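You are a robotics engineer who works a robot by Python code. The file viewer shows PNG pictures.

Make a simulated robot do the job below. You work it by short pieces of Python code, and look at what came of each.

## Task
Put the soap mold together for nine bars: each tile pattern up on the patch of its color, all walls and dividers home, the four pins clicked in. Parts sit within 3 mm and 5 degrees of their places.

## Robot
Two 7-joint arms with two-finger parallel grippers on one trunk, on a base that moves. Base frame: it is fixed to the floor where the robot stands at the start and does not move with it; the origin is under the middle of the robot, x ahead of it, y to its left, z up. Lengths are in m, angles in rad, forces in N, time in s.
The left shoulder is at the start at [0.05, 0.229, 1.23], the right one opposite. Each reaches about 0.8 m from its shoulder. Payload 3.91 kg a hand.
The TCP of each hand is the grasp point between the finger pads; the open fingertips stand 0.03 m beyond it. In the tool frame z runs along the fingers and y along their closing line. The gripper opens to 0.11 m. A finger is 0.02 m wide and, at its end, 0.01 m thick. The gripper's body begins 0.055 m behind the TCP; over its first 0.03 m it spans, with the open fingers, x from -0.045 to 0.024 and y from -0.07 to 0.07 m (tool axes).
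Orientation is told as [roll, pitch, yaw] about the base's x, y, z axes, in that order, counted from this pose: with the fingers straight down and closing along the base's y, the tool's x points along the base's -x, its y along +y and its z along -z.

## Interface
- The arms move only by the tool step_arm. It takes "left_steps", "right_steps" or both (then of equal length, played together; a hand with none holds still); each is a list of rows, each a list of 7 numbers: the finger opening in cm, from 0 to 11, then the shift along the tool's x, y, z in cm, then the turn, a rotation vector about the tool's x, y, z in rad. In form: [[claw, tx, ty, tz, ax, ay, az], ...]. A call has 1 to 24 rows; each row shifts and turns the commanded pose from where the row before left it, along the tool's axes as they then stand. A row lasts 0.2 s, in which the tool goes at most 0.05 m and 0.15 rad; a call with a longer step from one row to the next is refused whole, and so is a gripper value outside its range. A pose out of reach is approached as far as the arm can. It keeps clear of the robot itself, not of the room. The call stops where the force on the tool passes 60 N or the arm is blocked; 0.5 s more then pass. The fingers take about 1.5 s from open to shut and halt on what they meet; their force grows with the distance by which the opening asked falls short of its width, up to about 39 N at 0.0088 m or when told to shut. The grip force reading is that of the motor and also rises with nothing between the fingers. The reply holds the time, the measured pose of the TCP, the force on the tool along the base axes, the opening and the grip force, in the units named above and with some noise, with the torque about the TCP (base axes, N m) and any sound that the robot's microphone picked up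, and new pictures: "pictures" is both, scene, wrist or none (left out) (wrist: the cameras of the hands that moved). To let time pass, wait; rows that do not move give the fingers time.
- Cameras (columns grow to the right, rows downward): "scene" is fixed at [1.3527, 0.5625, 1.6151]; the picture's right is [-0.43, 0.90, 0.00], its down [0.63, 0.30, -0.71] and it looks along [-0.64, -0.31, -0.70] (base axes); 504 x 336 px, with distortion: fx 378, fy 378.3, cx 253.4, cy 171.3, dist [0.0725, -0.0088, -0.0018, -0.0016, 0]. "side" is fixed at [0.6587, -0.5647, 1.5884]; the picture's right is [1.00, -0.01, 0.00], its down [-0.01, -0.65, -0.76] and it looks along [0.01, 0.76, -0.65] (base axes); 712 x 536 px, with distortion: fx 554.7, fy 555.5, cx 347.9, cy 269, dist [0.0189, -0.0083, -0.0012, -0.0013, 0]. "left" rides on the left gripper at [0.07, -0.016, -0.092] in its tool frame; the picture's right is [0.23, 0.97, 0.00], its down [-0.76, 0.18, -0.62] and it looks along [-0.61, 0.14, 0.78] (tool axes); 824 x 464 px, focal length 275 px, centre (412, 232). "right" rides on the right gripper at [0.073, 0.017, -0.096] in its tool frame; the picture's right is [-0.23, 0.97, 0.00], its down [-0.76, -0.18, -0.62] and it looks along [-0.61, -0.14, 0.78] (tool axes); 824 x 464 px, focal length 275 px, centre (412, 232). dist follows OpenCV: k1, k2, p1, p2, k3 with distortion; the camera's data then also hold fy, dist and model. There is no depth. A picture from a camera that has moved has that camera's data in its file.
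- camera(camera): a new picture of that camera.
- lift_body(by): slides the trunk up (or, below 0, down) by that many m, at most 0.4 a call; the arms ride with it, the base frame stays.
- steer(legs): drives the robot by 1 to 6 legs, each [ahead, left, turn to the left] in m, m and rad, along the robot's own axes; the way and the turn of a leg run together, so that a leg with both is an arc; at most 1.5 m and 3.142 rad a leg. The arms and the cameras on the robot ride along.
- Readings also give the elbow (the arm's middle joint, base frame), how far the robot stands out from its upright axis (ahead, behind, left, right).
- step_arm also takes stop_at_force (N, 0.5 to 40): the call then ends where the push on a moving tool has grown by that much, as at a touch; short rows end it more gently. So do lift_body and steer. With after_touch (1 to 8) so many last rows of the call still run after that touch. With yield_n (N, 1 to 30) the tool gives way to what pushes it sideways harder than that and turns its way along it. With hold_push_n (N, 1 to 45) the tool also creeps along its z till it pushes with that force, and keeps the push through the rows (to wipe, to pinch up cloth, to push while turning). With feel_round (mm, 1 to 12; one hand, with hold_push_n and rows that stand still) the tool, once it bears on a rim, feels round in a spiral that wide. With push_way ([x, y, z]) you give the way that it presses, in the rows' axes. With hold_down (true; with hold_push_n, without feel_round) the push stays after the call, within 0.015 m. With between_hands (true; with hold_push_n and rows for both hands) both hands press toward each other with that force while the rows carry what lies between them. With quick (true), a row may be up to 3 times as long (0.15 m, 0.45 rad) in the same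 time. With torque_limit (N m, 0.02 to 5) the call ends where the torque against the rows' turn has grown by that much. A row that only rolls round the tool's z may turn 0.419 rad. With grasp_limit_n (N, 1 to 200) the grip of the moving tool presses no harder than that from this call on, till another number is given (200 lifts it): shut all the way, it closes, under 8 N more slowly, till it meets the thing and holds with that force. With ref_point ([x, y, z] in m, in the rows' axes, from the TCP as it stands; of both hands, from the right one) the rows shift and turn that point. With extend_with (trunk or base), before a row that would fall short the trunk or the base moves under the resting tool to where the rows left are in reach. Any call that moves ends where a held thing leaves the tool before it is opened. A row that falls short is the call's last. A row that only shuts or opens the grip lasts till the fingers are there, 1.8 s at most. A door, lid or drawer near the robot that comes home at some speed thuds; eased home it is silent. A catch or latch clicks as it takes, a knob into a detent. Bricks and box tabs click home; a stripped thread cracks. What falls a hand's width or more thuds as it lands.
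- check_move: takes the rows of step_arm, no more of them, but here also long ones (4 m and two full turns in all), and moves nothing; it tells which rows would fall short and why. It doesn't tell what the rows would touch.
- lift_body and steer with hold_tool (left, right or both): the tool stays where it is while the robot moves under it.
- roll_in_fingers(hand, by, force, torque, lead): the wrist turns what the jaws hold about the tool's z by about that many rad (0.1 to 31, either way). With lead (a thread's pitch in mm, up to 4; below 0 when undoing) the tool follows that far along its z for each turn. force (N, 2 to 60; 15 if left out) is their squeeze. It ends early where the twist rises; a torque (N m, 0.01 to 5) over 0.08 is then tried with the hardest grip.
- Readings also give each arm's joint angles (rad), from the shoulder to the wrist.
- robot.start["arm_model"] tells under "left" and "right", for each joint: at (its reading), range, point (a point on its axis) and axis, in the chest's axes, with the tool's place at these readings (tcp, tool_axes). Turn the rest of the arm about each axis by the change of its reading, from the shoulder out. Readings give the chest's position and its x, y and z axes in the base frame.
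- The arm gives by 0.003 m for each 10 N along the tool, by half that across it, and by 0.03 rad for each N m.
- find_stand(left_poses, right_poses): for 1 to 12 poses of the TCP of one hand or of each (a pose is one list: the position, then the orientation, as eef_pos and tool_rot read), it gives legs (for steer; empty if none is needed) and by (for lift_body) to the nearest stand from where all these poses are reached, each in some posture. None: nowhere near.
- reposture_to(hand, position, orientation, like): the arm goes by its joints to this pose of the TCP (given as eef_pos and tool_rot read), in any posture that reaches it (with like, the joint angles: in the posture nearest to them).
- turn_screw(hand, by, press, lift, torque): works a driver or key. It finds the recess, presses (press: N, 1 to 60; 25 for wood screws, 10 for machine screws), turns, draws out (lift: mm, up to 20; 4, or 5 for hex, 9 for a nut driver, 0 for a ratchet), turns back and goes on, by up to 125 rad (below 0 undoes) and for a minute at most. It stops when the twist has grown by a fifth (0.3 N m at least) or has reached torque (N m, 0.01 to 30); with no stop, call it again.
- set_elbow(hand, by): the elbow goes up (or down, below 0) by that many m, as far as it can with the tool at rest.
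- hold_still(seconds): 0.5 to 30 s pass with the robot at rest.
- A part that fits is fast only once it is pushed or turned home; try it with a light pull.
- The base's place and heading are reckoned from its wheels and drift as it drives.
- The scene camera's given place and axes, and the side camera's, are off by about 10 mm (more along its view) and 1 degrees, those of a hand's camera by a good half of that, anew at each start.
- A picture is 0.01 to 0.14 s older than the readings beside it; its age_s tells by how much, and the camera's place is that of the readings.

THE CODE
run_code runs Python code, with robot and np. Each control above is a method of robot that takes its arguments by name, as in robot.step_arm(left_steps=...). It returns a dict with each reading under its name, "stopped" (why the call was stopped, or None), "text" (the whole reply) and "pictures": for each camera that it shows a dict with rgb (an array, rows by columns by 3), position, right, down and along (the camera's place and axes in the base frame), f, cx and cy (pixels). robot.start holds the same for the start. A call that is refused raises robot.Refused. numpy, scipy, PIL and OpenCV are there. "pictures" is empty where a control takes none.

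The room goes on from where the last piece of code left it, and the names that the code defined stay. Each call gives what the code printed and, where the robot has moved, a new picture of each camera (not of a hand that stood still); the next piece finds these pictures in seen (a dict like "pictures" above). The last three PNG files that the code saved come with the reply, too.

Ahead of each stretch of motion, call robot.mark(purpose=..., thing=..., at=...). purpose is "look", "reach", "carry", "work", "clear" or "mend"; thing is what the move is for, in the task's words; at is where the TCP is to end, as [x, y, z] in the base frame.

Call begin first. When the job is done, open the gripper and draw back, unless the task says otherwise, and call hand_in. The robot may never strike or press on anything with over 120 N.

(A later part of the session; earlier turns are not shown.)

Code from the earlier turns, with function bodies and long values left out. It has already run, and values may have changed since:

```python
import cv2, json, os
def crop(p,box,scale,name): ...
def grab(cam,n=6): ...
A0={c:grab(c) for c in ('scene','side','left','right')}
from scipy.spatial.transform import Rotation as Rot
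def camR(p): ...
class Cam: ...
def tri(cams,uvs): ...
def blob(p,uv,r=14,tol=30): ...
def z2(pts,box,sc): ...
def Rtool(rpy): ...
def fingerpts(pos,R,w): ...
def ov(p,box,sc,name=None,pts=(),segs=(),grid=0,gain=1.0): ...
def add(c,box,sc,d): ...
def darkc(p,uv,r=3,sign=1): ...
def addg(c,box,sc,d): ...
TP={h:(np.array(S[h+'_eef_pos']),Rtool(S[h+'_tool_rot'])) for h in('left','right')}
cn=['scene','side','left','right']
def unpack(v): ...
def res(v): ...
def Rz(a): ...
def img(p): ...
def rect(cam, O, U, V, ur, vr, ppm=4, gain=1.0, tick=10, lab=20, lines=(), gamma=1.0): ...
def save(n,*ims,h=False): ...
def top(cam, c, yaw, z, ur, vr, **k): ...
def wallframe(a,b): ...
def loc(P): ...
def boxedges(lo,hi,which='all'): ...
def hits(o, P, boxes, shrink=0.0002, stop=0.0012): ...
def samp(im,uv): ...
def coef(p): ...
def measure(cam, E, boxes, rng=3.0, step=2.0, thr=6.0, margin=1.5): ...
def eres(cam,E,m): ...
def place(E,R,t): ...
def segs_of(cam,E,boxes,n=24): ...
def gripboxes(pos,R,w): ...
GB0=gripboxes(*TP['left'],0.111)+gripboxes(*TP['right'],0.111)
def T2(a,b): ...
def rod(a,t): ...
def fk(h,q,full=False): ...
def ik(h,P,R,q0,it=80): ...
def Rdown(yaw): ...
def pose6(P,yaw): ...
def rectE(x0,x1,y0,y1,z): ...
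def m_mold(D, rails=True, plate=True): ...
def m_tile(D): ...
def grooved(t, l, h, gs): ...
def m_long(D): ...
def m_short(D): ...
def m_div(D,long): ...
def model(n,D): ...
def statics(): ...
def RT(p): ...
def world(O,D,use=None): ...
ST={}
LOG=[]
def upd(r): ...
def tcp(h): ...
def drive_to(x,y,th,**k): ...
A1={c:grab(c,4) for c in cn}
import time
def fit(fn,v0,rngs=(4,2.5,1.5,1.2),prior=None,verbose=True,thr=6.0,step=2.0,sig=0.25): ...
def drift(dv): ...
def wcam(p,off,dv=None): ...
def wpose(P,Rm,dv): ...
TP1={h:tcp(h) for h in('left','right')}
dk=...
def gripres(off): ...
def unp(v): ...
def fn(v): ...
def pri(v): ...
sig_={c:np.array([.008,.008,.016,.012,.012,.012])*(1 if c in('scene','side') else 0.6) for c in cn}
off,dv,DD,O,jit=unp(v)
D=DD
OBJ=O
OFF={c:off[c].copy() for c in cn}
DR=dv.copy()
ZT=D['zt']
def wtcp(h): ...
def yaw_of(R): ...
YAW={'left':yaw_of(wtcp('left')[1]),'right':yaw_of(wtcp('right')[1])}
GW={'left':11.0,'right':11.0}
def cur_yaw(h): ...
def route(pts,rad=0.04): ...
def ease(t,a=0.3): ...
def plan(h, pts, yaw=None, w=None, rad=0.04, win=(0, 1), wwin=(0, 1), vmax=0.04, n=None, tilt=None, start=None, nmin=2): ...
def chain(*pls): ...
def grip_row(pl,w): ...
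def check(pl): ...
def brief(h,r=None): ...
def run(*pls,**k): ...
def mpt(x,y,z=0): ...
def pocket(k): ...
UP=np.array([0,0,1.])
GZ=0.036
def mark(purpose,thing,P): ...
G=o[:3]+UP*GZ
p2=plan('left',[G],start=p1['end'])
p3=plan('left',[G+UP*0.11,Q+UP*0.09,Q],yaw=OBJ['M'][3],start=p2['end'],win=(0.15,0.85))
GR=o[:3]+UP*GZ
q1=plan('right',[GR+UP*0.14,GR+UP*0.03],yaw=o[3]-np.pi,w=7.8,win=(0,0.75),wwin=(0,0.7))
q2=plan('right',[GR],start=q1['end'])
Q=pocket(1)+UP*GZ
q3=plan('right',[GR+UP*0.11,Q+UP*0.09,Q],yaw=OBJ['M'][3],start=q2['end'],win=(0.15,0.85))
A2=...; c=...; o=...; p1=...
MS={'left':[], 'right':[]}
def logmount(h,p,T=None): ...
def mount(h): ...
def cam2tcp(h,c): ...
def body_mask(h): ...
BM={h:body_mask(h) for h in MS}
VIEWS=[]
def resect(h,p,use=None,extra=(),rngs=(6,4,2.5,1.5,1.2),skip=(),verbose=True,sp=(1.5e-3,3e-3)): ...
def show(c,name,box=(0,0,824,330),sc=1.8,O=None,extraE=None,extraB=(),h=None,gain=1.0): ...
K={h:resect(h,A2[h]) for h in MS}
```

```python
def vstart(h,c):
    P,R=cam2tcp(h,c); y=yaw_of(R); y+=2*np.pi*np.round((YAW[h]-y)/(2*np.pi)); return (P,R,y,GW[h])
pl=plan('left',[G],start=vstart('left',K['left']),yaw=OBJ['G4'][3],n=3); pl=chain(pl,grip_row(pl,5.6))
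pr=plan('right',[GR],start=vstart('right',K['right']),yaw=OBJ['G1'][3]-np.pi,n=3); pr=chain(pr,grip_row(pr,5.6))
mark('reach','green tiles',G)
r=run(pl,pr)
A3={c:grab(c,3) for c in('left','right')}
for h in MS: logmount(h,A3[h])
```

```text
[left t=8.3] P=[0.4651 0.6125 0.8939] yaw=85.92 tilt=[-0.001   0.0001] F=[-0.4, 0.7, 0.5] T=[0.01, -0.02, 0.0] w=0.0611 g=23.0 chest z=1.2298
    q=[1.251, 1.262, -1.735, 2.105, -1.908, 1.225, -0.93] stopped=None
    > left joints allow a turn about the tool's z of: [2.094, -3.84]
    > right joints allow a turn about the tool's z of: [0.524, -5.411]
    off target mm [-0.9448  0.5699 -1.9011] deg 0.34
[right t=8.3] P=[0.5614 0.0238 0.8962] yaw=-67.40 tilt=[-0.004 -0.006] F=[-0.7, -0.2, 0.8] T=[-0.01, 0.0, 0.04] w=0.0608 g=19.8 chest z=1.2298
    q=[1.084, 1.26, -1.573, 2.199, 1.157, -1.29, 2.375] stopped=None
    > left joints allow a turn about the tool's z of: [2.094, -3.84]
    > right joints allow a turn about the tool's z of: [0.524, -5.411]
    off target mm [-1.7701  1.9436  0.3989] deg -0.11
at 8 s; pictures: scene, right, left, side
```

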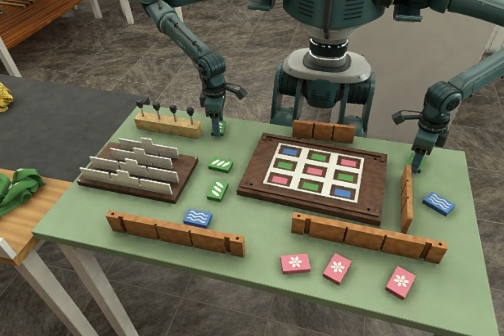

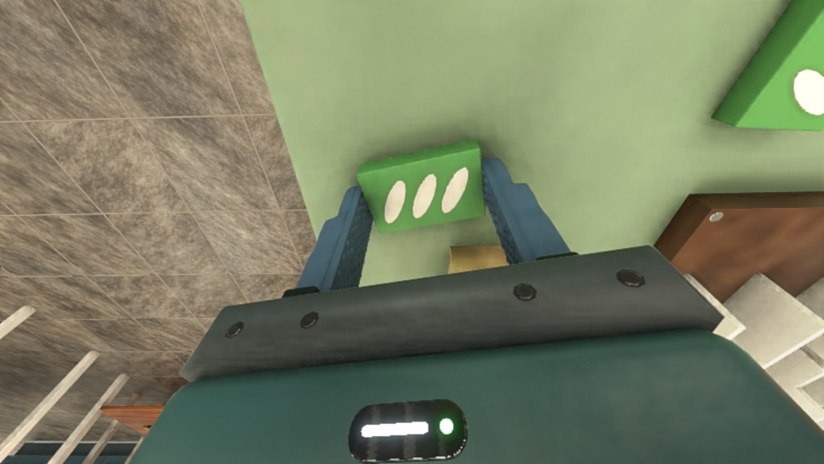

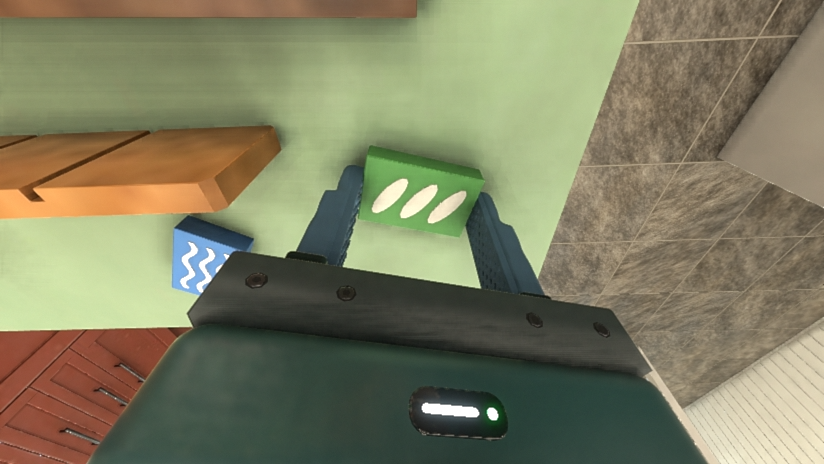

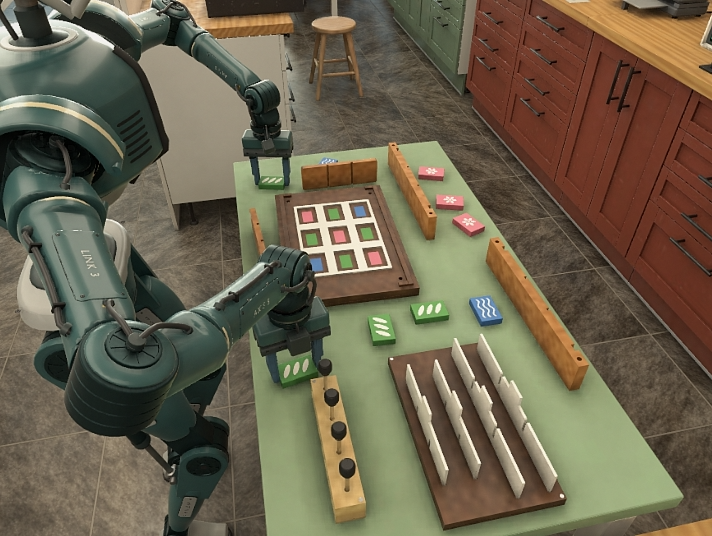

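```python
HELD={}
def held_fit(h,p,n,init=None,verbose=True,rngs=(5,3,2,1.2),sp=(3e-3,0.03),filt=None):
    # pose of the held part in the tool frame (calibrated mount)
    p['mask']=BM[h]; Rm,tm=mount(h); c=Cam(p,Rm,tm); e,b=model(n,D); R0,t0=init or HELD[h][1:]
    if filt: e=[x for x in e if filt(np.array(x))]
    gb=gripboxes(np.zeros(3),np.eye(3),ST[h+'_gripper_width']+0.001)
    def pose(v): return R0@Rot.from_rotvec(v[3:]).as_matrix(),t0+R0@v[:3]
    def f(v):
        R,t=pose(v); return [(c,place(e,R,t),gb+[(R,t,lo,hi) for lo,hi in b])]
    v=fit(f,np.zeros(6),rngs=rngs,prior=lambda v:v/(np.repeat(sp,3) if len(sp)==2 else np.array(sp)),verbose=verbose,step=2)
    R,t=pose(v); HELD[h]=(n,R,t)
    if verbose: print('   held',n,'t mm',(t*1e3).round(2),'change mm/mrad',(v*1e3).round(1),'sd',(fit.sd*1e3).round(2))
    return R,t
def held_world(h,P,R):
    n,Ro,to=HELD[h]; return R@Ro,P+R@to
def held_boxes(h,P,R):
    Ro,to=held_world(h,P,R); return [(Ro,to,lo,hi) for lo,hi in model(HELD[h][0],D)[1]]
def held_edges(h,P,R):
    Ro,to=held_world(h,P,R); return place(model(HELD[h][0],D)[0],Ro,to)
FLIP=np.diag([-1.,1,-1])
for h,n in(('left','G4'),('right','G1')):
    held_fit(h,A3[h],n,init=(FLIP,np.array([0,0,GZ]))); OBJ.pop(n)
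def goal_for(h,pos,yaw,level=False):
    # TCP pose (upright tool) that puts the held part's origin at pos with that yaw
    n,Ro,to=HELD[h]; Rw=Rdown(0)@Ro; d=np.arctan2(-Rw[0,1],Rw[1,1]); y=yaw-d
    return np.array(pos)-Rdown(y)@to,y
h='left'; Q,y=goal_for(h,pocket(5),OBJ['M'][3]); P=wtcp(h)[0]
mark('carry','green tile',Q)
pl=plan(h,[P+UP*0.10,Q+UP*0.075,Q+UP*0.010],yaw=y,win=(0.2,0.85),rad=0.035); print(len(pl['rows']))
r=run(pl)
def look(h,n=3,held=True,verbose=True,use=None,**k):
    p=grab(h,n); logmount(h,p); extra=[]
    if held and h in HELD:
        held_fit(h,p,HELD[h][0],verbose=verbose,**k); c0=wcam(p,OFF[h],DR); extra=held_boxes(h,*cam2tcp(h,c0))
        extra=[(R,t,np.array(lo)-0.002,np.array(hi)+0.002) for R,t,lo,hi in extra]
    c=resect(h,p,extra=extra,verbose=verbose,use=use); VIEWS.append(dict(h=h,p=p,c=c,T=tcp(h),DR=DR.copy(),O={k:v.copy() for k,v in OBJ.items()},held=HELD.get(h),w=ST[h+'_gripper_width'],t=ST['t'])); K[h]=c
    return c
def inmold(h,c=None):
    Ro,to=held_world(h,*cam2tcp(h,c or K[h])); R,t=RT(OBJ['M']); Rl=R.T@Ro; y=np.arctan2(-Rl[0,1],Rl[1,1])
    return (to-t)@R,y,Rot.from_matrix(Rl@Rz(-y)).as_rotvec()[:2]
def showh(h,name,box=(200,40,640,300),sc=3.4,gain=1.0):
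    T=cam2tcp(h,K[h]); return show(K[h],name,box,sc,extraE=held_edges(h,*T) if h in HELD else None,extraB=held_boxes(h,*T) if h in HELD else (),h=h,gain=gain)
look(h); print(inmold(h)); showh(h,'a.png');
```

```text
fit n,med px: [(209, 0.12)]
   held G4 t mm [ 0.83  0.69 34.83] change mm/mrad [-0.8  0.7  1.2 11.3 -4.6  6.1] sd [0.07 0.05 0.12 4.2  1.81 1.95]
  fit n,med px: [(219, 0.18)]
   held G1 t mm [-1.38  0.11 36.52] change mm/mrad [ 1.4  0.1 -0.5 -7.  -4.6 -1. ] sd [0.09 0.06 0.14 5.37 2.44 2.37]
26
[left t=14.2] P=[0.6184 0.4546 0.926 ] yaw=8.52 tilt=[ 0.0011 -0.0008] F=[0.1, -0.1, -0.1] T=[-0.03, -0.01, -0.04] w=0.0611 g=22.4 chest z=1.2319
    q=[1.381, 0.564, -1.684, 1.66, -1.754, 1.374, -2.07] stopped=None
    > left joints allow a turn about the tool's z of: [0.873, -5.411]
    off target mm [-1.7895  1.5407  0.1735] deg -0.19
  fit n,med px: [(211, 0.13)]
   held G4 t mm [ 1.51  0.24 32.95] change mm/mrad [ -0.7  -0.4   1.9 -10.5   4.5  -7.3] sd [0.07 0.05 0.11 3.63 1.97 1.82]
  fit n,med px: [(2210, 0.27)]
   left seen-read TCP mm [ 1.57 -1.38 -0.42] rot mrad [ 0.1 -0.  -2.6] cam off [-1.6 -0.5  1.1  0.7 -0.8  1.2]
(array([-0.0008,  0.0839,  0.0116]), np.float64(-0.01326667784102436), array([ 0.0018, -0.0011]))
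at 14 s; pictures: scene, left, side, a.png
```

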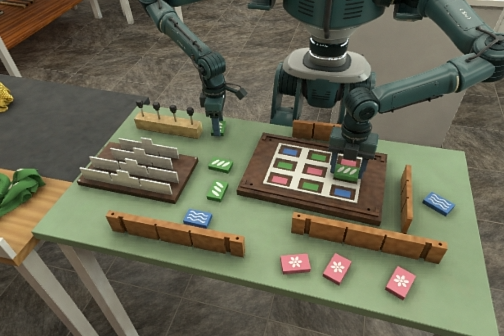

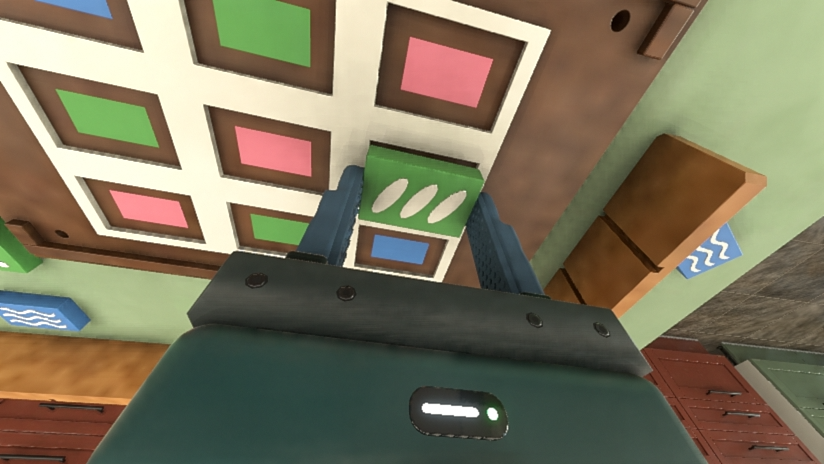

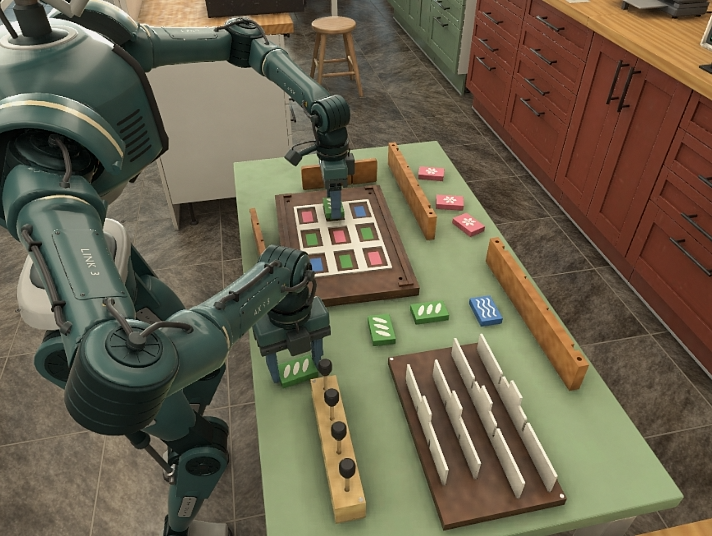

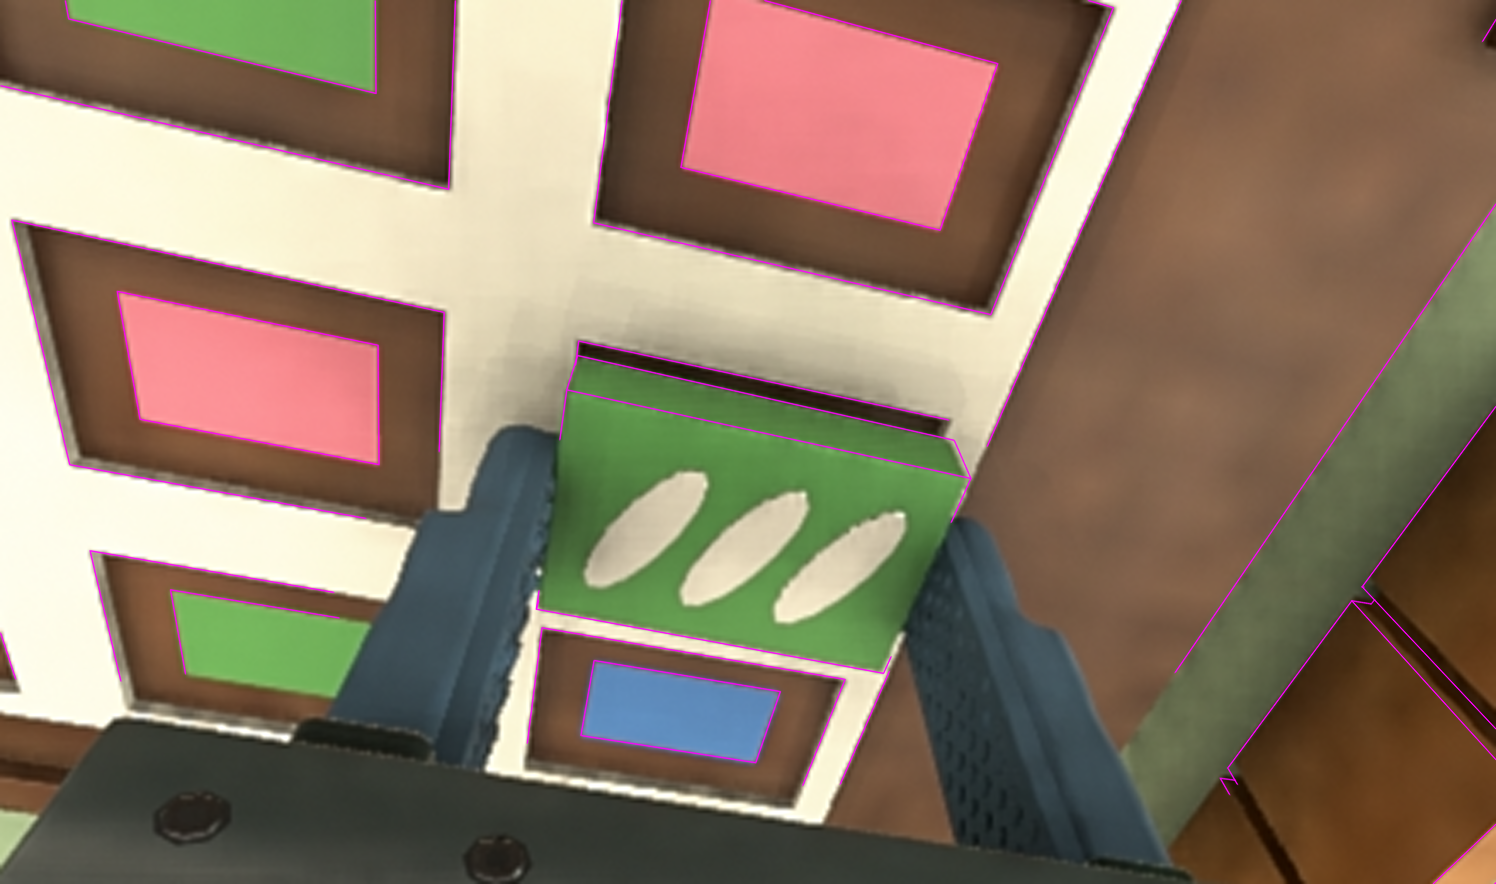

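```python
OBJ0={k:v.copy() for k,v in O.items()}; OBJ0['G4']=np.array([0.4661,0.612,ZT,np.radians(85.58)]); OBJ0['G1']=np.array([0.5632,0.0219,ZT,np.radians(112.71)])
def LT(i,h): return np.array(LOG[i][h+'_eef_pos'],float),Rtool(LOG[i][h+'_tool_rot'])
print([l['t'] for l in LOG])
ALL=set(OBJ0)
BV=[dict(h=c,p=A0[c],T=TP.get(c),st=0,use=ALL,w=0.111) for c in cn]
for h in MS:
    BV.append(dict(h=h,p=A1[h],T=TP1[h],st=1,use=ALL,w=0.111))
    BV.append(dict(h=h,p=A2[h],T=LT(2,h),st=1,use=ALL,w=0.079))
    BV.append(dict(h=h,p=A3[h],T=LT(3,h),st=1,use=ALL-{'G4' if h=='left' else 'G1'},w=0.062,held='G4' if h=='left' else 'G1',rest=True))
BV.append(dict(h='left',p=VIEWS[-1]['p'],T=VIEWS[-1]['T'],st=1,use=ALL-{'G4','G1'},w=0.062,held='G4'))
for b in BV:
    if b['h'] in MS: b['p']['mask']=BM[b['h']]
MM={h:np.mean(MS[h],0) for h in MS}
def repcam(b):
    # reported camera pose, averaged with the one that follows from the TCP reading
    p=b['p']
    if b['h'] not in MS: return Cam(p)
    P,R=b['T']; m=MM[b['h']]; R2=R@Rot.from_rotvec(m[3:]).as_matrix(); t2=P+R@m[:3]; R1=camR(p)
    return Cam(p,R1@Rot.from_rotvec(0.5*Rot.from_matrix(R1.T@R2).as_rotvec()).as_matrix(),(p['position']+t2)/2)
for b in BV: b['rc']=repcam(b)
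def mount_of(h,o):
    m=MM[h]; R=Rot.from_rotvec(m[3:]).as_matrix(); return R@Rot.from_rotvec(o[3:]).as_matrix(), m[:3]+R@o[:3]
def bundle(BV,OB0,HN,dk,drs,rngs=(3,2,1.2)):
    ON=list(OB0); hn=list(HN); nd=len(drs); D0=dict(D)
    def unp(v):
        off={c:v[6*i:6*i+6] for i,c in enumerate(cn)}; o=24; dv=[None]+list(v[o:o+3*nd].reshape(-1,3)); o+=3*nd
        DD=dict(D0); DD.update(zip(dk,v[o:o+len(dk)])); o+=len(dk); O={}
        for n in ON:
            x,y,a=v[o:o+3]; o+=3; O[n]=np.array([x,y,DD['zt']+(DD['hb'] if n=='M' else DD['dz'] if n[0]=='D' else 0),a])
        H={}
        for n in hn:
            H[n]=(HN[n][0]@Rot.from_rotvec(v[o+3:o+6]).as_matrix(),HN[n][1]+v[o:o+3]); o+=6
        return off,dv,DD,O,H,v[o:].reshape(-1,6)
    def views(v):
        off,dv,DD,O,H,jit=unp(v); out=[]
        for b,j in zip(BV,jit):
            c=b['rc'].moved(off[b['h']]+j)
            if b['st']: R,t=drift(dv[b['st']]); c=Cam(c.p,R@c.R,R@c.t+t)
            T=None
            if b['h'] in MS: Rm,tm=mount_of(b['h'],off[b['h']]); R=c.R@Rm.T; T=(c.t-R@tm,R)
            out.append((c,T))
        return out,DD,O,H
    def fn(v):
        vw,DD,O,H=views(v); mod={}
        for n in O:
            e,bb=model(n,DD); R,t=RT(O[n]); mod[n]=(place(e,R,t),[(R,t,lo,hi) for lo,hi in bb],e,bb)
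        out=[]; stc=statics()
        for b,(c,T) in zip(BV,vw):
            ns=[n for n in ON if n in b['use']]; E=[mod[n][0] for n in ns]; B=stc+[x for n in ns for x in mod[n][1]]
            B+=gripboxes(*T,b['w']) if T is not None else GB0
            if b.get('held'):
                n=b['held']; R=T[1]@H[n][0]; t=T[0]+T[1]@H[n][1]; E.append(place(mod[n][2],R,t)); B+=[(R,t,lo,hi) for lo,hi in mod[n][3]]
            out.append((c,np.concatenate(E),B))
        return out
    def pri(v):
        off,dv,DD,O,H,jit=unp(v); vw=views(v)[0]; r=[]
        for b,(c,T) in zip(BV,vw):
            if b.get('rest'):
                n=b['held']; R=T[1]@H[n][0]; t=T[0]+T[1]@H[n][1]; r+=[(t[2]-O[n][2])/1e-4,R[0,2]/4e-3,R[1,2]/4e-3]
        js=np.array([[1e-5]*6 if b['h'] not in MS else [2e-4]*3+[4e-4]*3 for b in BV])
        return np.r_[np.concatenate([off[c]/sig_[c] for c in cn]),2*np.array(gripres(off)),[(DD[k]-D0[k])/0.001 for k in dk],(jit/js).ravel(),r]
    v=np.r_[np.concatenate([OFF[c] for c in cn]),np.ravel(drs),[D0[k] for k in dk],np.concatenate([OB0[n][[0,1,3]] for n in ON]),np.zeros(6*len(hn)+6*len(BV))]
    v=fit(fn,v,rngs=rngs,prior=pri,step=4,sig=0.5)
    return unp(v),views(v)[0]
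t0=time.time()
(off,dv,DD,O2,H,jit),vw=bundle(BV,OBJ0,{'G4':(FLIP,np.array([0.001,0,0.034])),'G1':(FLIP,np.array([-0.0014,0,0.0365]))},dk,[DR])
print(time.time()-t0)
print({k:round(float(DD[k]*1e3),2) for k in dk}); print(dv); print(np.array([off[c] for c in cn])*1e3); print((jit*1e3).round(1))
for n in H: print(n,H[n][1]*1e3,Rot.from_matrix(FLIP@H[n][0]).as_rotvec()*1e3)
print(O2['M'])
T=vw[-1][1]; R,t=RT(O2['M']); print((T[0]+T[1]@H['G4'][1]-t)@R*1e3, Rot.from_matrix(R.T@T[1]@H['G4'][0]).as_rotvec()*1e3)
```

```text
[0.0, 2.7, 6.5, 8.3, 13.5, 14.2]
  fit n,med px: [(1252, 0.12), (1426, 0.13), (1540, 0.15), (894, 0.18), (1270, 0.13), (566, 0.17), (545, 0.14), (1791, 0.12), (261, 0.13), (256, 0.22), (1805, 0.14)]
14.91674518585205
{'hb': 21.34, 'bx': 124.78, 'by': 184.85, 'gh': 4.02, 'gx': 86.12, 'gy': 123.62, 'px': 20.64, 'py': 31.59, 'cx': 59.04, 'cy': 84.06, 'ax': 11.05, 'ay': 20.1, 'rx': 105.63, 'rx2': 114.63, 'rh': 5.3, 'ry': 168.25, 'ry2': 177.26, 'tw': 19.77, 'tl': 30.72, 'th': 13.22, 'wt': 9.03, 'wl': 166.71, 'wh': 59.32, 'wg': 129.92, 'wgw': 6.53, 'wgd': 6.47, 'ngw': 2.46, 'ngd': 5.03, 'st': 5.89, 'sl': 91.73, 'sh': 59.49, 'dt': 2.25, 'dls': 90.24, 'dll': 128.15, 'dh': 49.27, 'dtab': 15.6, 'dth': 18.04, 'zt': 860.32}
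[None, array([ 0.0003,  0.0035, -0.0006])]
[[ -5.6466   1.3114 -11.2729  -7.4514 -24.3656   6.9286]
 [ -6.5853   3.7127  -0.5379   8.4981 -11.485    3.5935]
 [ -2.2748   1.8864 -19.3768  -0.9325   1.8794   0.7922]
 [ -4.079    3.3743  -6.6616   3.6861 -11.8302 -10.3083]]
[[-0.   0.   0.  -0.  -0.   0. ]
 [-0.  -0.  -0.  -0.  -0.   0. ]
 [-0.1 -0.4 -0.1  0.6 -0.2 -0.3]
 [ 0.2  0.1 -0.  -0.   0.1  0.4]
 [ 0.1  0.1 -0.5 -0.  -0.3 -0.3]
 [ 0.  -0.1  0.2 -0.5 -0.   0.5]
 [-0.1  0.2  0.3 -0.1  0.3 -0.4]
 [ 0.3  0.1 -0.5  0.1  0.1  0.1]
 [-0.3 -0.4  0.1  0.1 -0.2 -0.5]
 [ 0.3  0.1 -0.1 -0.1  0.3 -0. ]
 [-1.   0.1  0.1  0.1 -0.5  0.3]]
G4 [ 1.1025 -0.3027 33.6068] [-0.279  -3.3072 -0.785 ]
G1 [-0.8348  0.0178 36.2219] [-4.3832  1.5387 -0.6504]
[0.6325 0.3701 0.8817 0.1572]
[-0.8476 83.6752 11.1543] [  0.5067  -4.5892 -11.7727]
at 14 s; pictures: none, as the robot has not moved
```

```python
D=DD; OFF={c:off[c].copy() for c in cn}; DR=dv[1].copy(); ZT=D['zt']
OBJ={n:O2[n].copy() for n in O2 if n not in('G4','G1')}
HELD['left']=('G4',*H['G4']); HELD['right']=('G1',*H['G1'])
K['left']=vw[-1][0]; K['right']=vw[-2][0]
def nudge(h,target,yaw,n=2,level=False,w=None):
    # move the held part from where it is seen to target (mold frame), yaw in the mold frame
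    P,R=cam2tcp(h,K[h]); Ro,to=held_world(h,P,R); Rm,tm=RT(OBJ['M']); Rg=Rm@Rz(yaw); tg=Rm@np.array(target)+tm
    dv_=Rot.from_matrix(Rg@Ro.T).as_rotvec()
    if level is False: dv_[:2]=0
    elif level is not True: dv_[:2]*=level
    dR=Rot.from_rotvec(dv_).as_matrix(); P1=tg-dR@(to-P); rows=[]; Rk=R
    for k in range(n):
        rows.append([float(GW[h] if w is None else w),*map(float,100*(P1-P)/n@Rk),*map(float,(dv_/n)@Rk)]); Rk=Rot.from_rotvec(dv_/n).as_matrix()@Rk
    return dict(h=h,rows=rows,Ps=np.array([P,P1]),Rs=[R,Rk],end=(P1,Rk,YAW[h]+dv_[2],GW[h] if w is None else w))
def pk(k,z): return [(k//3-1)*D['cx'],(k%3-1)*D['cy'],z]
def rep(h):
    t,y,tl=inmold(h); print('   part in mold mm',(t*1e3).round(2),'yaw mrad',round(y*1e3,1),'tilt',(tl*1e3).round(1)); return t,y,tl
h='left'; r=run(nudge(h,pk(5,0.0055),0))
TS=(4e-4,1e-4,1e-4,3e-3,3e-3,2e-3)
look(h,sp=(1e-5,1e-4)); rep(h); showh(h,'a.png');
```

```text
[left t=15.1] P=[0.6199 0.4517 0.9214] yaw=9.19 tilt=[ 0.0002 -0.001 ] F=[-0.2, 0.1, -0.2] T=[-0.01, -0.01, -0.01] w=0.0611 g=22.4 chest z=1.2319
    q=[1.372, 0.559, -1.688, 1.649, -1.761, 1.367, -2.059] stopped=None
    > left joints allow a turn about the tool's z of: [0.873, -5.411]
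    off target mm [-0.418  -1.9231  0.6341] deg -0.2
  fit n,med px: [(210, 0.14)]
   held G4 t mm [ 1.1 -0.3 33.6] change mm/mrad [-0.  0.  0.  0. -0. -0.] sd [0.01 0.01 0.01 0.1  0.1  0.1 ]
  fit n,med px: [(2235, 0.13)]
   left seen-read TCP mm [ 0.47  0.8  -0.06] rot mrad [ 0.9  0.5 -0.2] cam off [ 0.1  0.3  0.1 -0.6  1.7 -0. ]
   part in mold mm [-0.15 82.95  6.07] yaw mrad 2.2 tilt [ 0.7 -4. ]
at 15 s; pictures: scene, left, side, a.png
```

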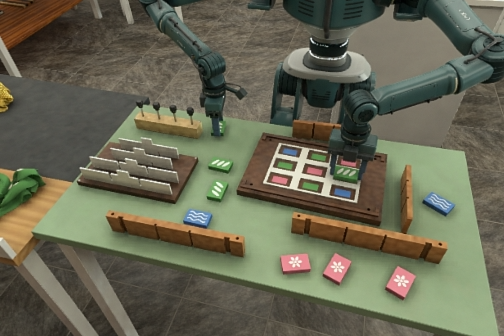

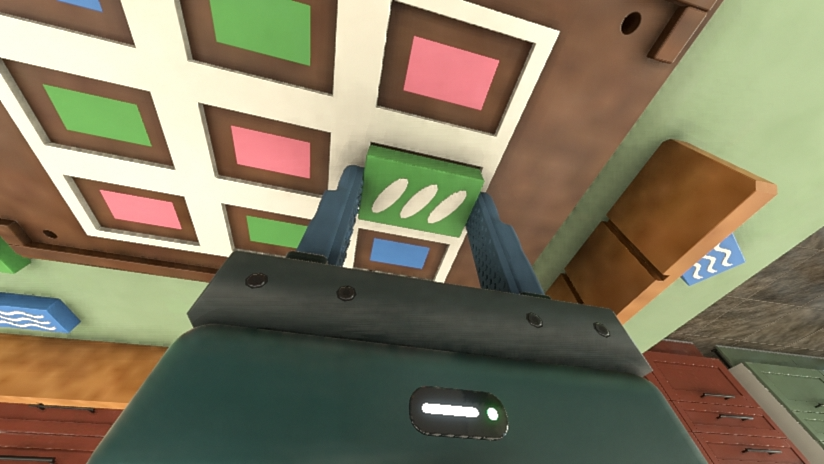

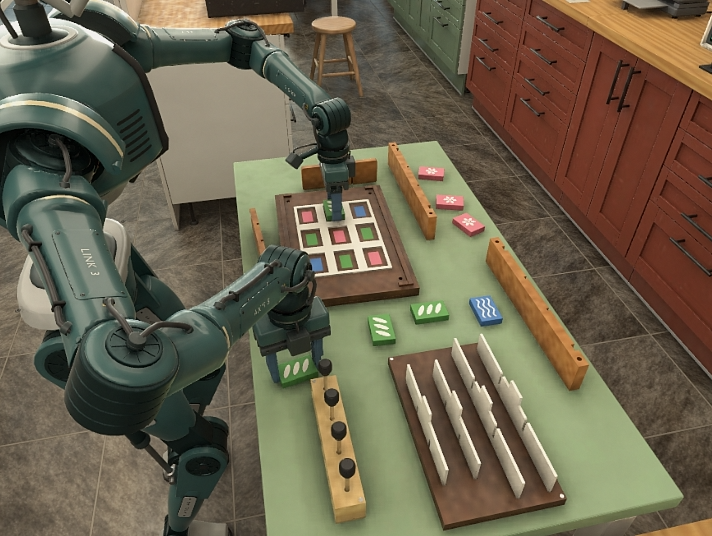

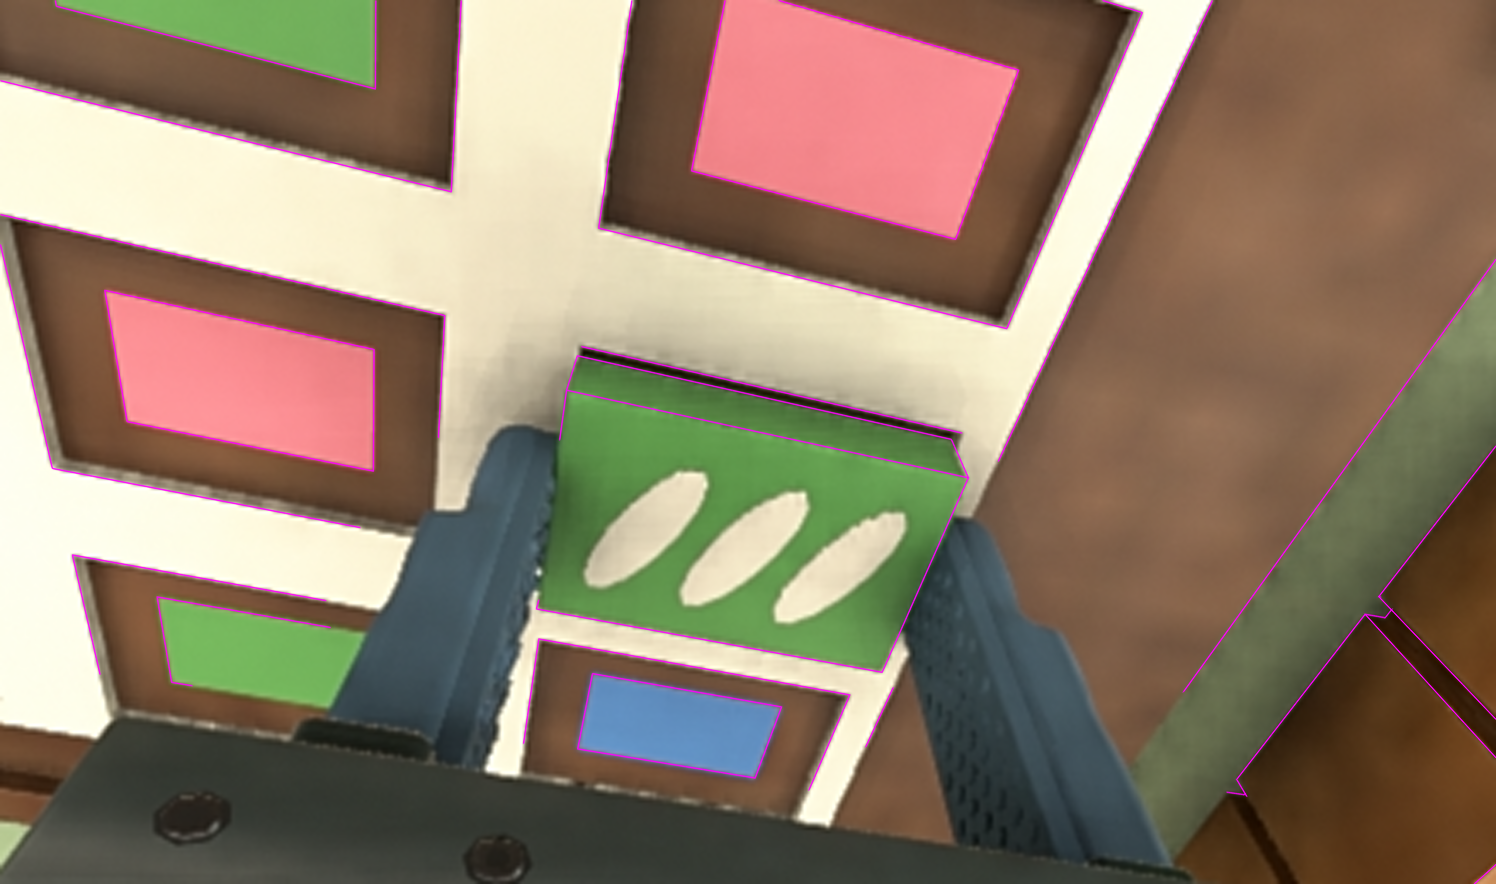

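```python
def down_rows(pl,dz,n):
    P,R,y,w=pl['end']; t=100*(-UP*dz/n)@R
    return dict(h=pl['h'],rows=[[float(w),*map(float,t),0,0,0]]*n,Ps=(P-UP*dz)[None],Rs=[R],end=(P-UP*dz,R,y,w))
pl=nudge(h,pk(5,0.0052),0,n=1); pl=chain(pl,down_rows(pl,0.006,3))
r=run(pl,stop_at_force=3)
look(h,sp=(1e-5,1e-4)); rep(h); showh(h,'a.png');
```

```text
[left t=16.7] P=[0.6205 0.4533 0.9157] yaw=9.19 tilt=[ 0.0002 -0.001 ] F=[-0.3, -0.1, 0.2] T=[-0.02, 0.02, -0.01] w=0.0611 g=22.3 chest z=1.2319
    q=[1.363, 0.559, -1.691, 1.641, -1.766, 1.356, -2.065] stopped=stopped in row 4 (left hand): the force on the tool changed by as much as was asked; the commanded pose now lies on the row's line, as far along as the tool got
    > left joints allow a turn about the tool's z of: [0.873, -5.411]
    > stopped in row 4 (left hand): the force on the tool changed by as much as was asked; the commanded pose now lies on the row's line, as far along as the tool got
    off target mm [ 0.1611 -0.3181  1.2388] deg -0.07
  fit n,med px: [(211, 0.27)]
   held G4 t mm [ 1.13 -0.29 33.61] change mm/mrad [-0.  0. -0. -0. -0.  0.] sd [0.01 0.01 0.01 0.1  0.1  0.1 ]
  fit n,med px: [(2199, 0.15)]
   left seen-read TCP mm [0.41 0.56 0.24] rot mrad [ 0.6 -0.2 -0.3] cam off [-0.9  0.7  1.2 -0.9  0.3  1.1]
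   part in mold mm [ 0.59 84.21  0.67] yaw mrad 2.1 tilt [ 0.3 -4.6]
at 17 s; pictures: scene, left, side, a.png
```

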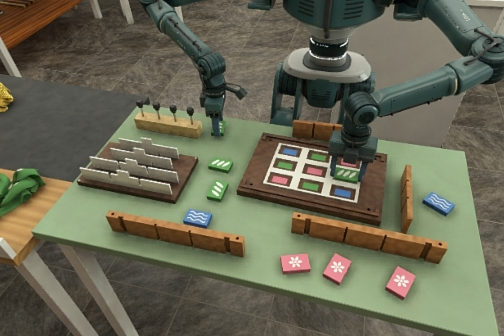

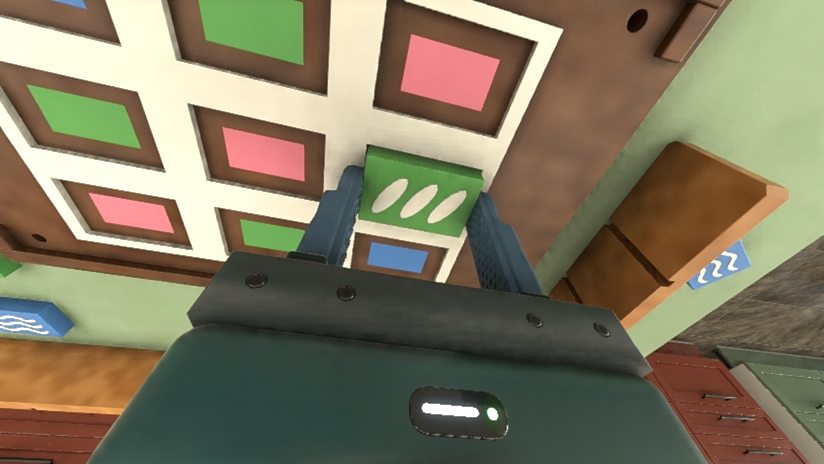

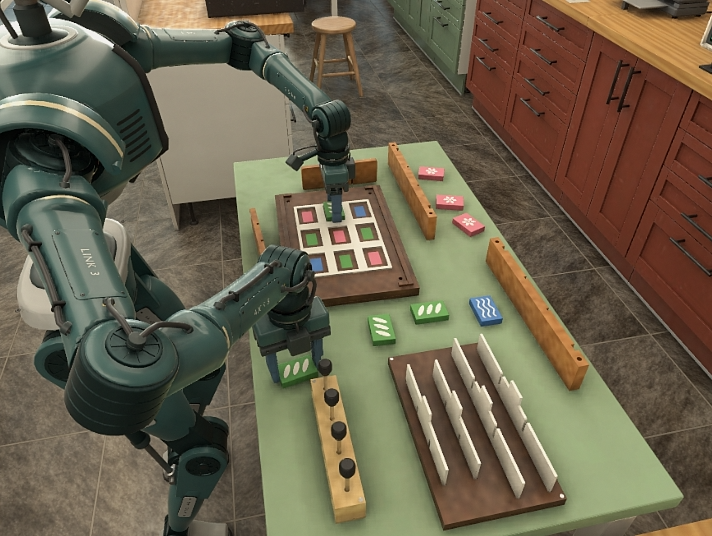

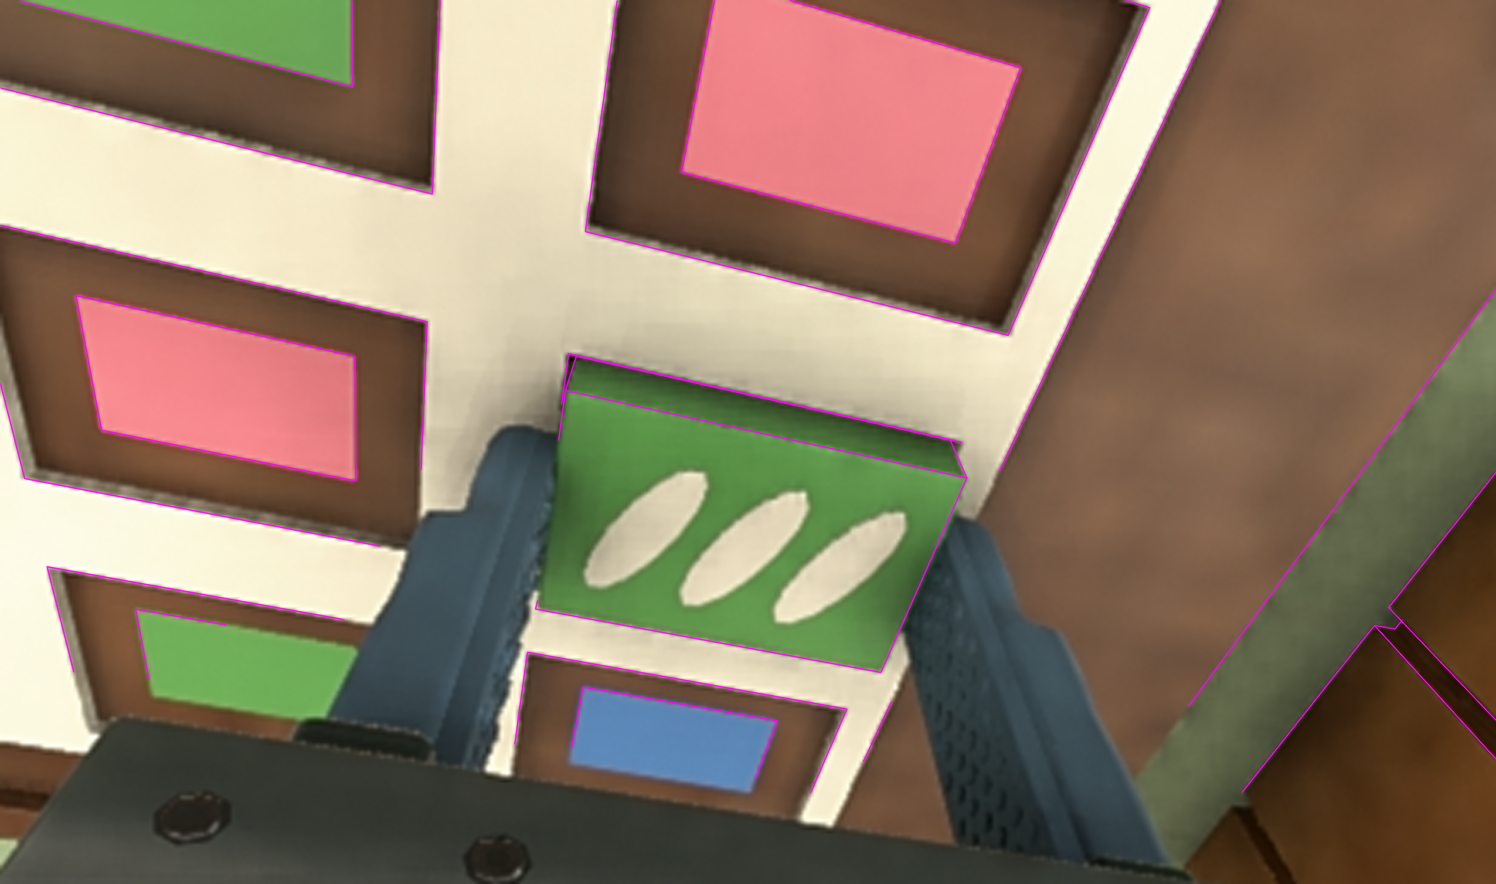

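```python
def release(h,rest_z=None):
    n=HELD[h][0]; t,y,tl=inmold(h); R,tm=RT(OBJ['M']); t[2]=0 if rest_z is None else rest_z
    OBJ[n]=np.r_[R@t+tm,OBJ['M'][3]+y]; HELD.pop(h)
def open_plan(h,w):
    s=vstart(h,K[h]); return dict(h=h,rows=[[float(w),0,0,0,0,0,0]],Ps=s[0][None],Rs=[s[1]],end=(s[0],s[1],s[2],w))
def after_grip(h,n,verbose=True,thr=6):
    p=grab(h,3); logmount(h,p); p['mask']=BM[h]; MM[h]=np.mean(MS[h],0)
    c0=repcam(dict(h=h,p=p,T=tcp(h))).moved(OFF[h]); R,t=drift(DR); c0=Cam(p,R@c0.R,R@c0.t+t)
    o0=OBJ[n].copy(); E,B=world({k:o for k,o in OBJ.items() if k!=n},D); e,b=model(n,D); w=ST[h+'_gripper_width']+0.001
    def f(v):
        c=c0.moved(v[:6]); R,t=RT(o0+[v[6],v[7],0,v[8]])
        return [(c,np.concatenate([E,place(e,R,t)]),B+[(R,t,lo,hi) for lo,hi in b]+gripboxes(*cam2tcp(h,c),w))]
    v=fit(f,np.zeros(9),rngs=(6,4,2.5,1.5,1.2),prior=lambda v:v/np.r_[[5e-4]*3,[1e-3]*3,2e-3,2e-3,0.02],step=2.5,sig=0.4,verbose=verbose,thr=thr)
    c=c0.moved(v[:6]); K[h]=c; P,R=cam2tcp(h,c); Ro,to=RT(o0+[v[6],v[7],0,v[8]])
    if (R.T@Ro)[1,1]<-0.7 and n[0] in 'GBP': Ro=Ro@Rz(np.pi)
    HELD[h]=(n,R.T@Ro,(to-P)@R); OBJ.pop(n)
    VIEWS.append(dict(h=h,p=p,c=c,T=tcp(h),DR=DR.copy(),O={k:v.copy() for k,v in OBJ.items()},held=HELD[h],rest=True,w=w,t=ST['t']))
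    Pw,Rw=wtcp(h); print('   gripped',n,'in tool mm',(HELD[h][2]*1e3).round(2),'rot',(Rot.from_matrix(FLIP@HELD[h][1]).as_rotvec()*1e3).round(1),'moved',(v[6:]*1e3).round(1),'seen-read',((P-Pw)*1e3).round(1))
def goal_near(h,pos,yaw,psi):
    # as goal_for, picking the half turn of the part that brings the tool's yaw nearest psi
    best=None
    for k in range(-3,4):
        Q,y=goal_for(h,pos,yaw+k*np.pi)
        if best is None or abs(y-psi)<abs(best[1]-psi): best=(Q,y,k*np.pi)
    return best
def tile_reach(h,n,psi,w,wg,first,lift=0.075,over=0.09,win=(0.15,0.8),via=()):
    G=OBJ[n][:3]+UP*GZ; P=first['end'][0]
    pl=plan(h,[P+UP*lift,*via,G+UP*over,G],yaw=psi,w=w,start=first['end'],win=win,wwin=(0.2,0.7),rad=0.04,vmax=0.045)
    return chain(first,pl,grip_row(pl,wg)),G
def tile_carry(h,k,psi,lift=0.085,over=0.06,win=(0.15,0.85),via=(),hover=0.008):
    Q,y,a=goal_near(h,pocket(k),OBJ['M'][3],psi); s=vstart(h,K[h]); TGT[h]=(k,a)
    return plan(h,[s[0]+UP*lift,*via,Q+UP*over,Q+UP*hover],yaw=y,start=s,win=win,rad=0.035,vmax=0.045),Q
TGT={}
GZ=0.0355
op=open_plan('left',6.8); release('left')
pl,G=tile_reach('left','B2',OBJ['B2'][3]+np.pi/2,5.6,3.4,op,lift=0.075,over=0.10,win=(0.15,0.75))
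pr,Q=tile_carry('right',1,0.16,lift=0.075)
print(len(pl['rows']),len(pr['rows'])); c1,c2=check(pl),check(pr); print(c1,c2)
print(np.array([[*loc(p)] for p in pl['Ps']])[::2])
```

```text
24 24
every row is in reach every row is in reach
[[0.0024 0.0847 0.9159]
 [0.0024 0.0847 0.9178]
 [0.0024 0.0847 0.9325]
 [0.0025 0.0859 0.9618]
 [0.0042 0.1174 0.9888]
 [0.0069 0.1655 0.9926]
 [0.0096 0.2139 0.9936]
 [0.0122 0.2623 0.9946]
 [0.0148 0.3082 0.9824]
 [0.0154 0.3191 0.9417]
 [0.0154 0.3191 0.9123]
 [0.0154 0.3191 0.8977]
 [0.0154 0.3191 0.8958]]
at 17 s; pictures: scene, side
```

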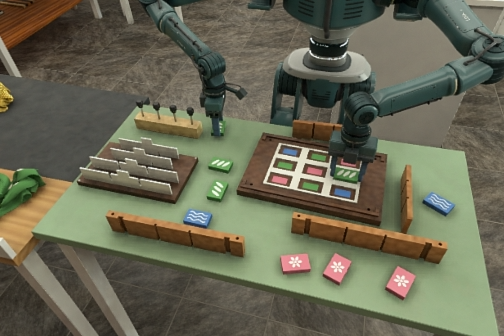

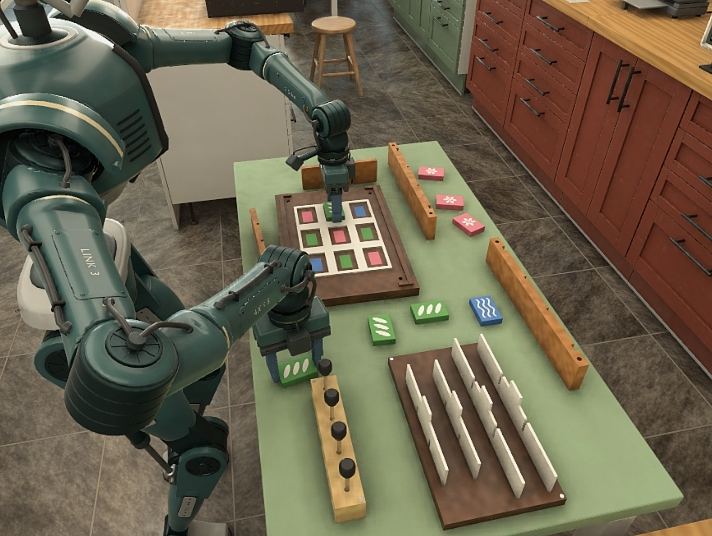

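```python
mark('carry','green tile',Q)
r=run(pl,pr)
after_grip('left','B2')
h='right'; look(h,sp=(1e-5,1e-4)); rep(h); showh(h,'a.png');
```

```text
[left t=22.0] P=[0.5973 0.6851 0.8947] yaw=69.35 tilt=[-0.0028  0.0011] F=[0.2, 0.1, 1.0] T=[0.01, 0.01, 0.02] w=0.0392 g=22.9 chest z=1.2343
    q=[1.285, 0.993, -1.634, 1.478, -1.7, 1.257, -1.62] stopped=None
    > left joints allow a turn about the tool's z of: [1.396, -4.538]
    > right joints allow a turn about the tool's z of: [1.571, -4.538]
    off target mm [ 0.6266 -2.3029 -1.1167] deg 0.04
[right t=22.0] P=[0.5731 0.3626 0.9263] yaw=8.90 tilt=[-0.0002  0.001 ] F=[-0.1, 0.1, 0.1] T=[0.03, -0.01, -0.01] w=0.0608 g=20.3 chest z=1.2343
    q=[1.279, 0.143, -1.609, 1.583, 1.281, -1.497, 1.501] stopped=None
    > left joints allow a turn about the tool's z of: [1.396, -4.538]
    > right joints allow a turn about the tool's z of: [1.571, -4.538]
    off target mm [-0.1984  1.8631  0.4206] deg -0.14
  fit n,med px: [(612, 0.23)]
   gripped B2 in tool mm [-1.22 -0.01 34.2 ] rot [    1.     -3.6 -1569.5] moved [ 0.5 -0.4  1. ] seen-read [-0.4  0.9 -0.2]
  fit n,med px: [(240, 0.43)]
   held G1 t mm [-0.79  0.01 36.24] change mm/mrad [-0. -0. -0.  0. -0.  0.] sd [0.01 0.01 0.01 0.1  0.1  0.1 ]
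  fit n,med px: [(2475, 0.19)]
   right seen-read TCP mm [ 0.47 -1.53 -0.25] rot mrad [ 0.  -1.5 -0.8] cam off [0.2 1.2 1.4 0.4 1.9 0.8]
   part in mold mm [-58.75   0.27   8.15] yaw mrad -3.3 tilt [-4.6  1. ]
at 22 s; pictures: scene, right, left, side, a.png
```

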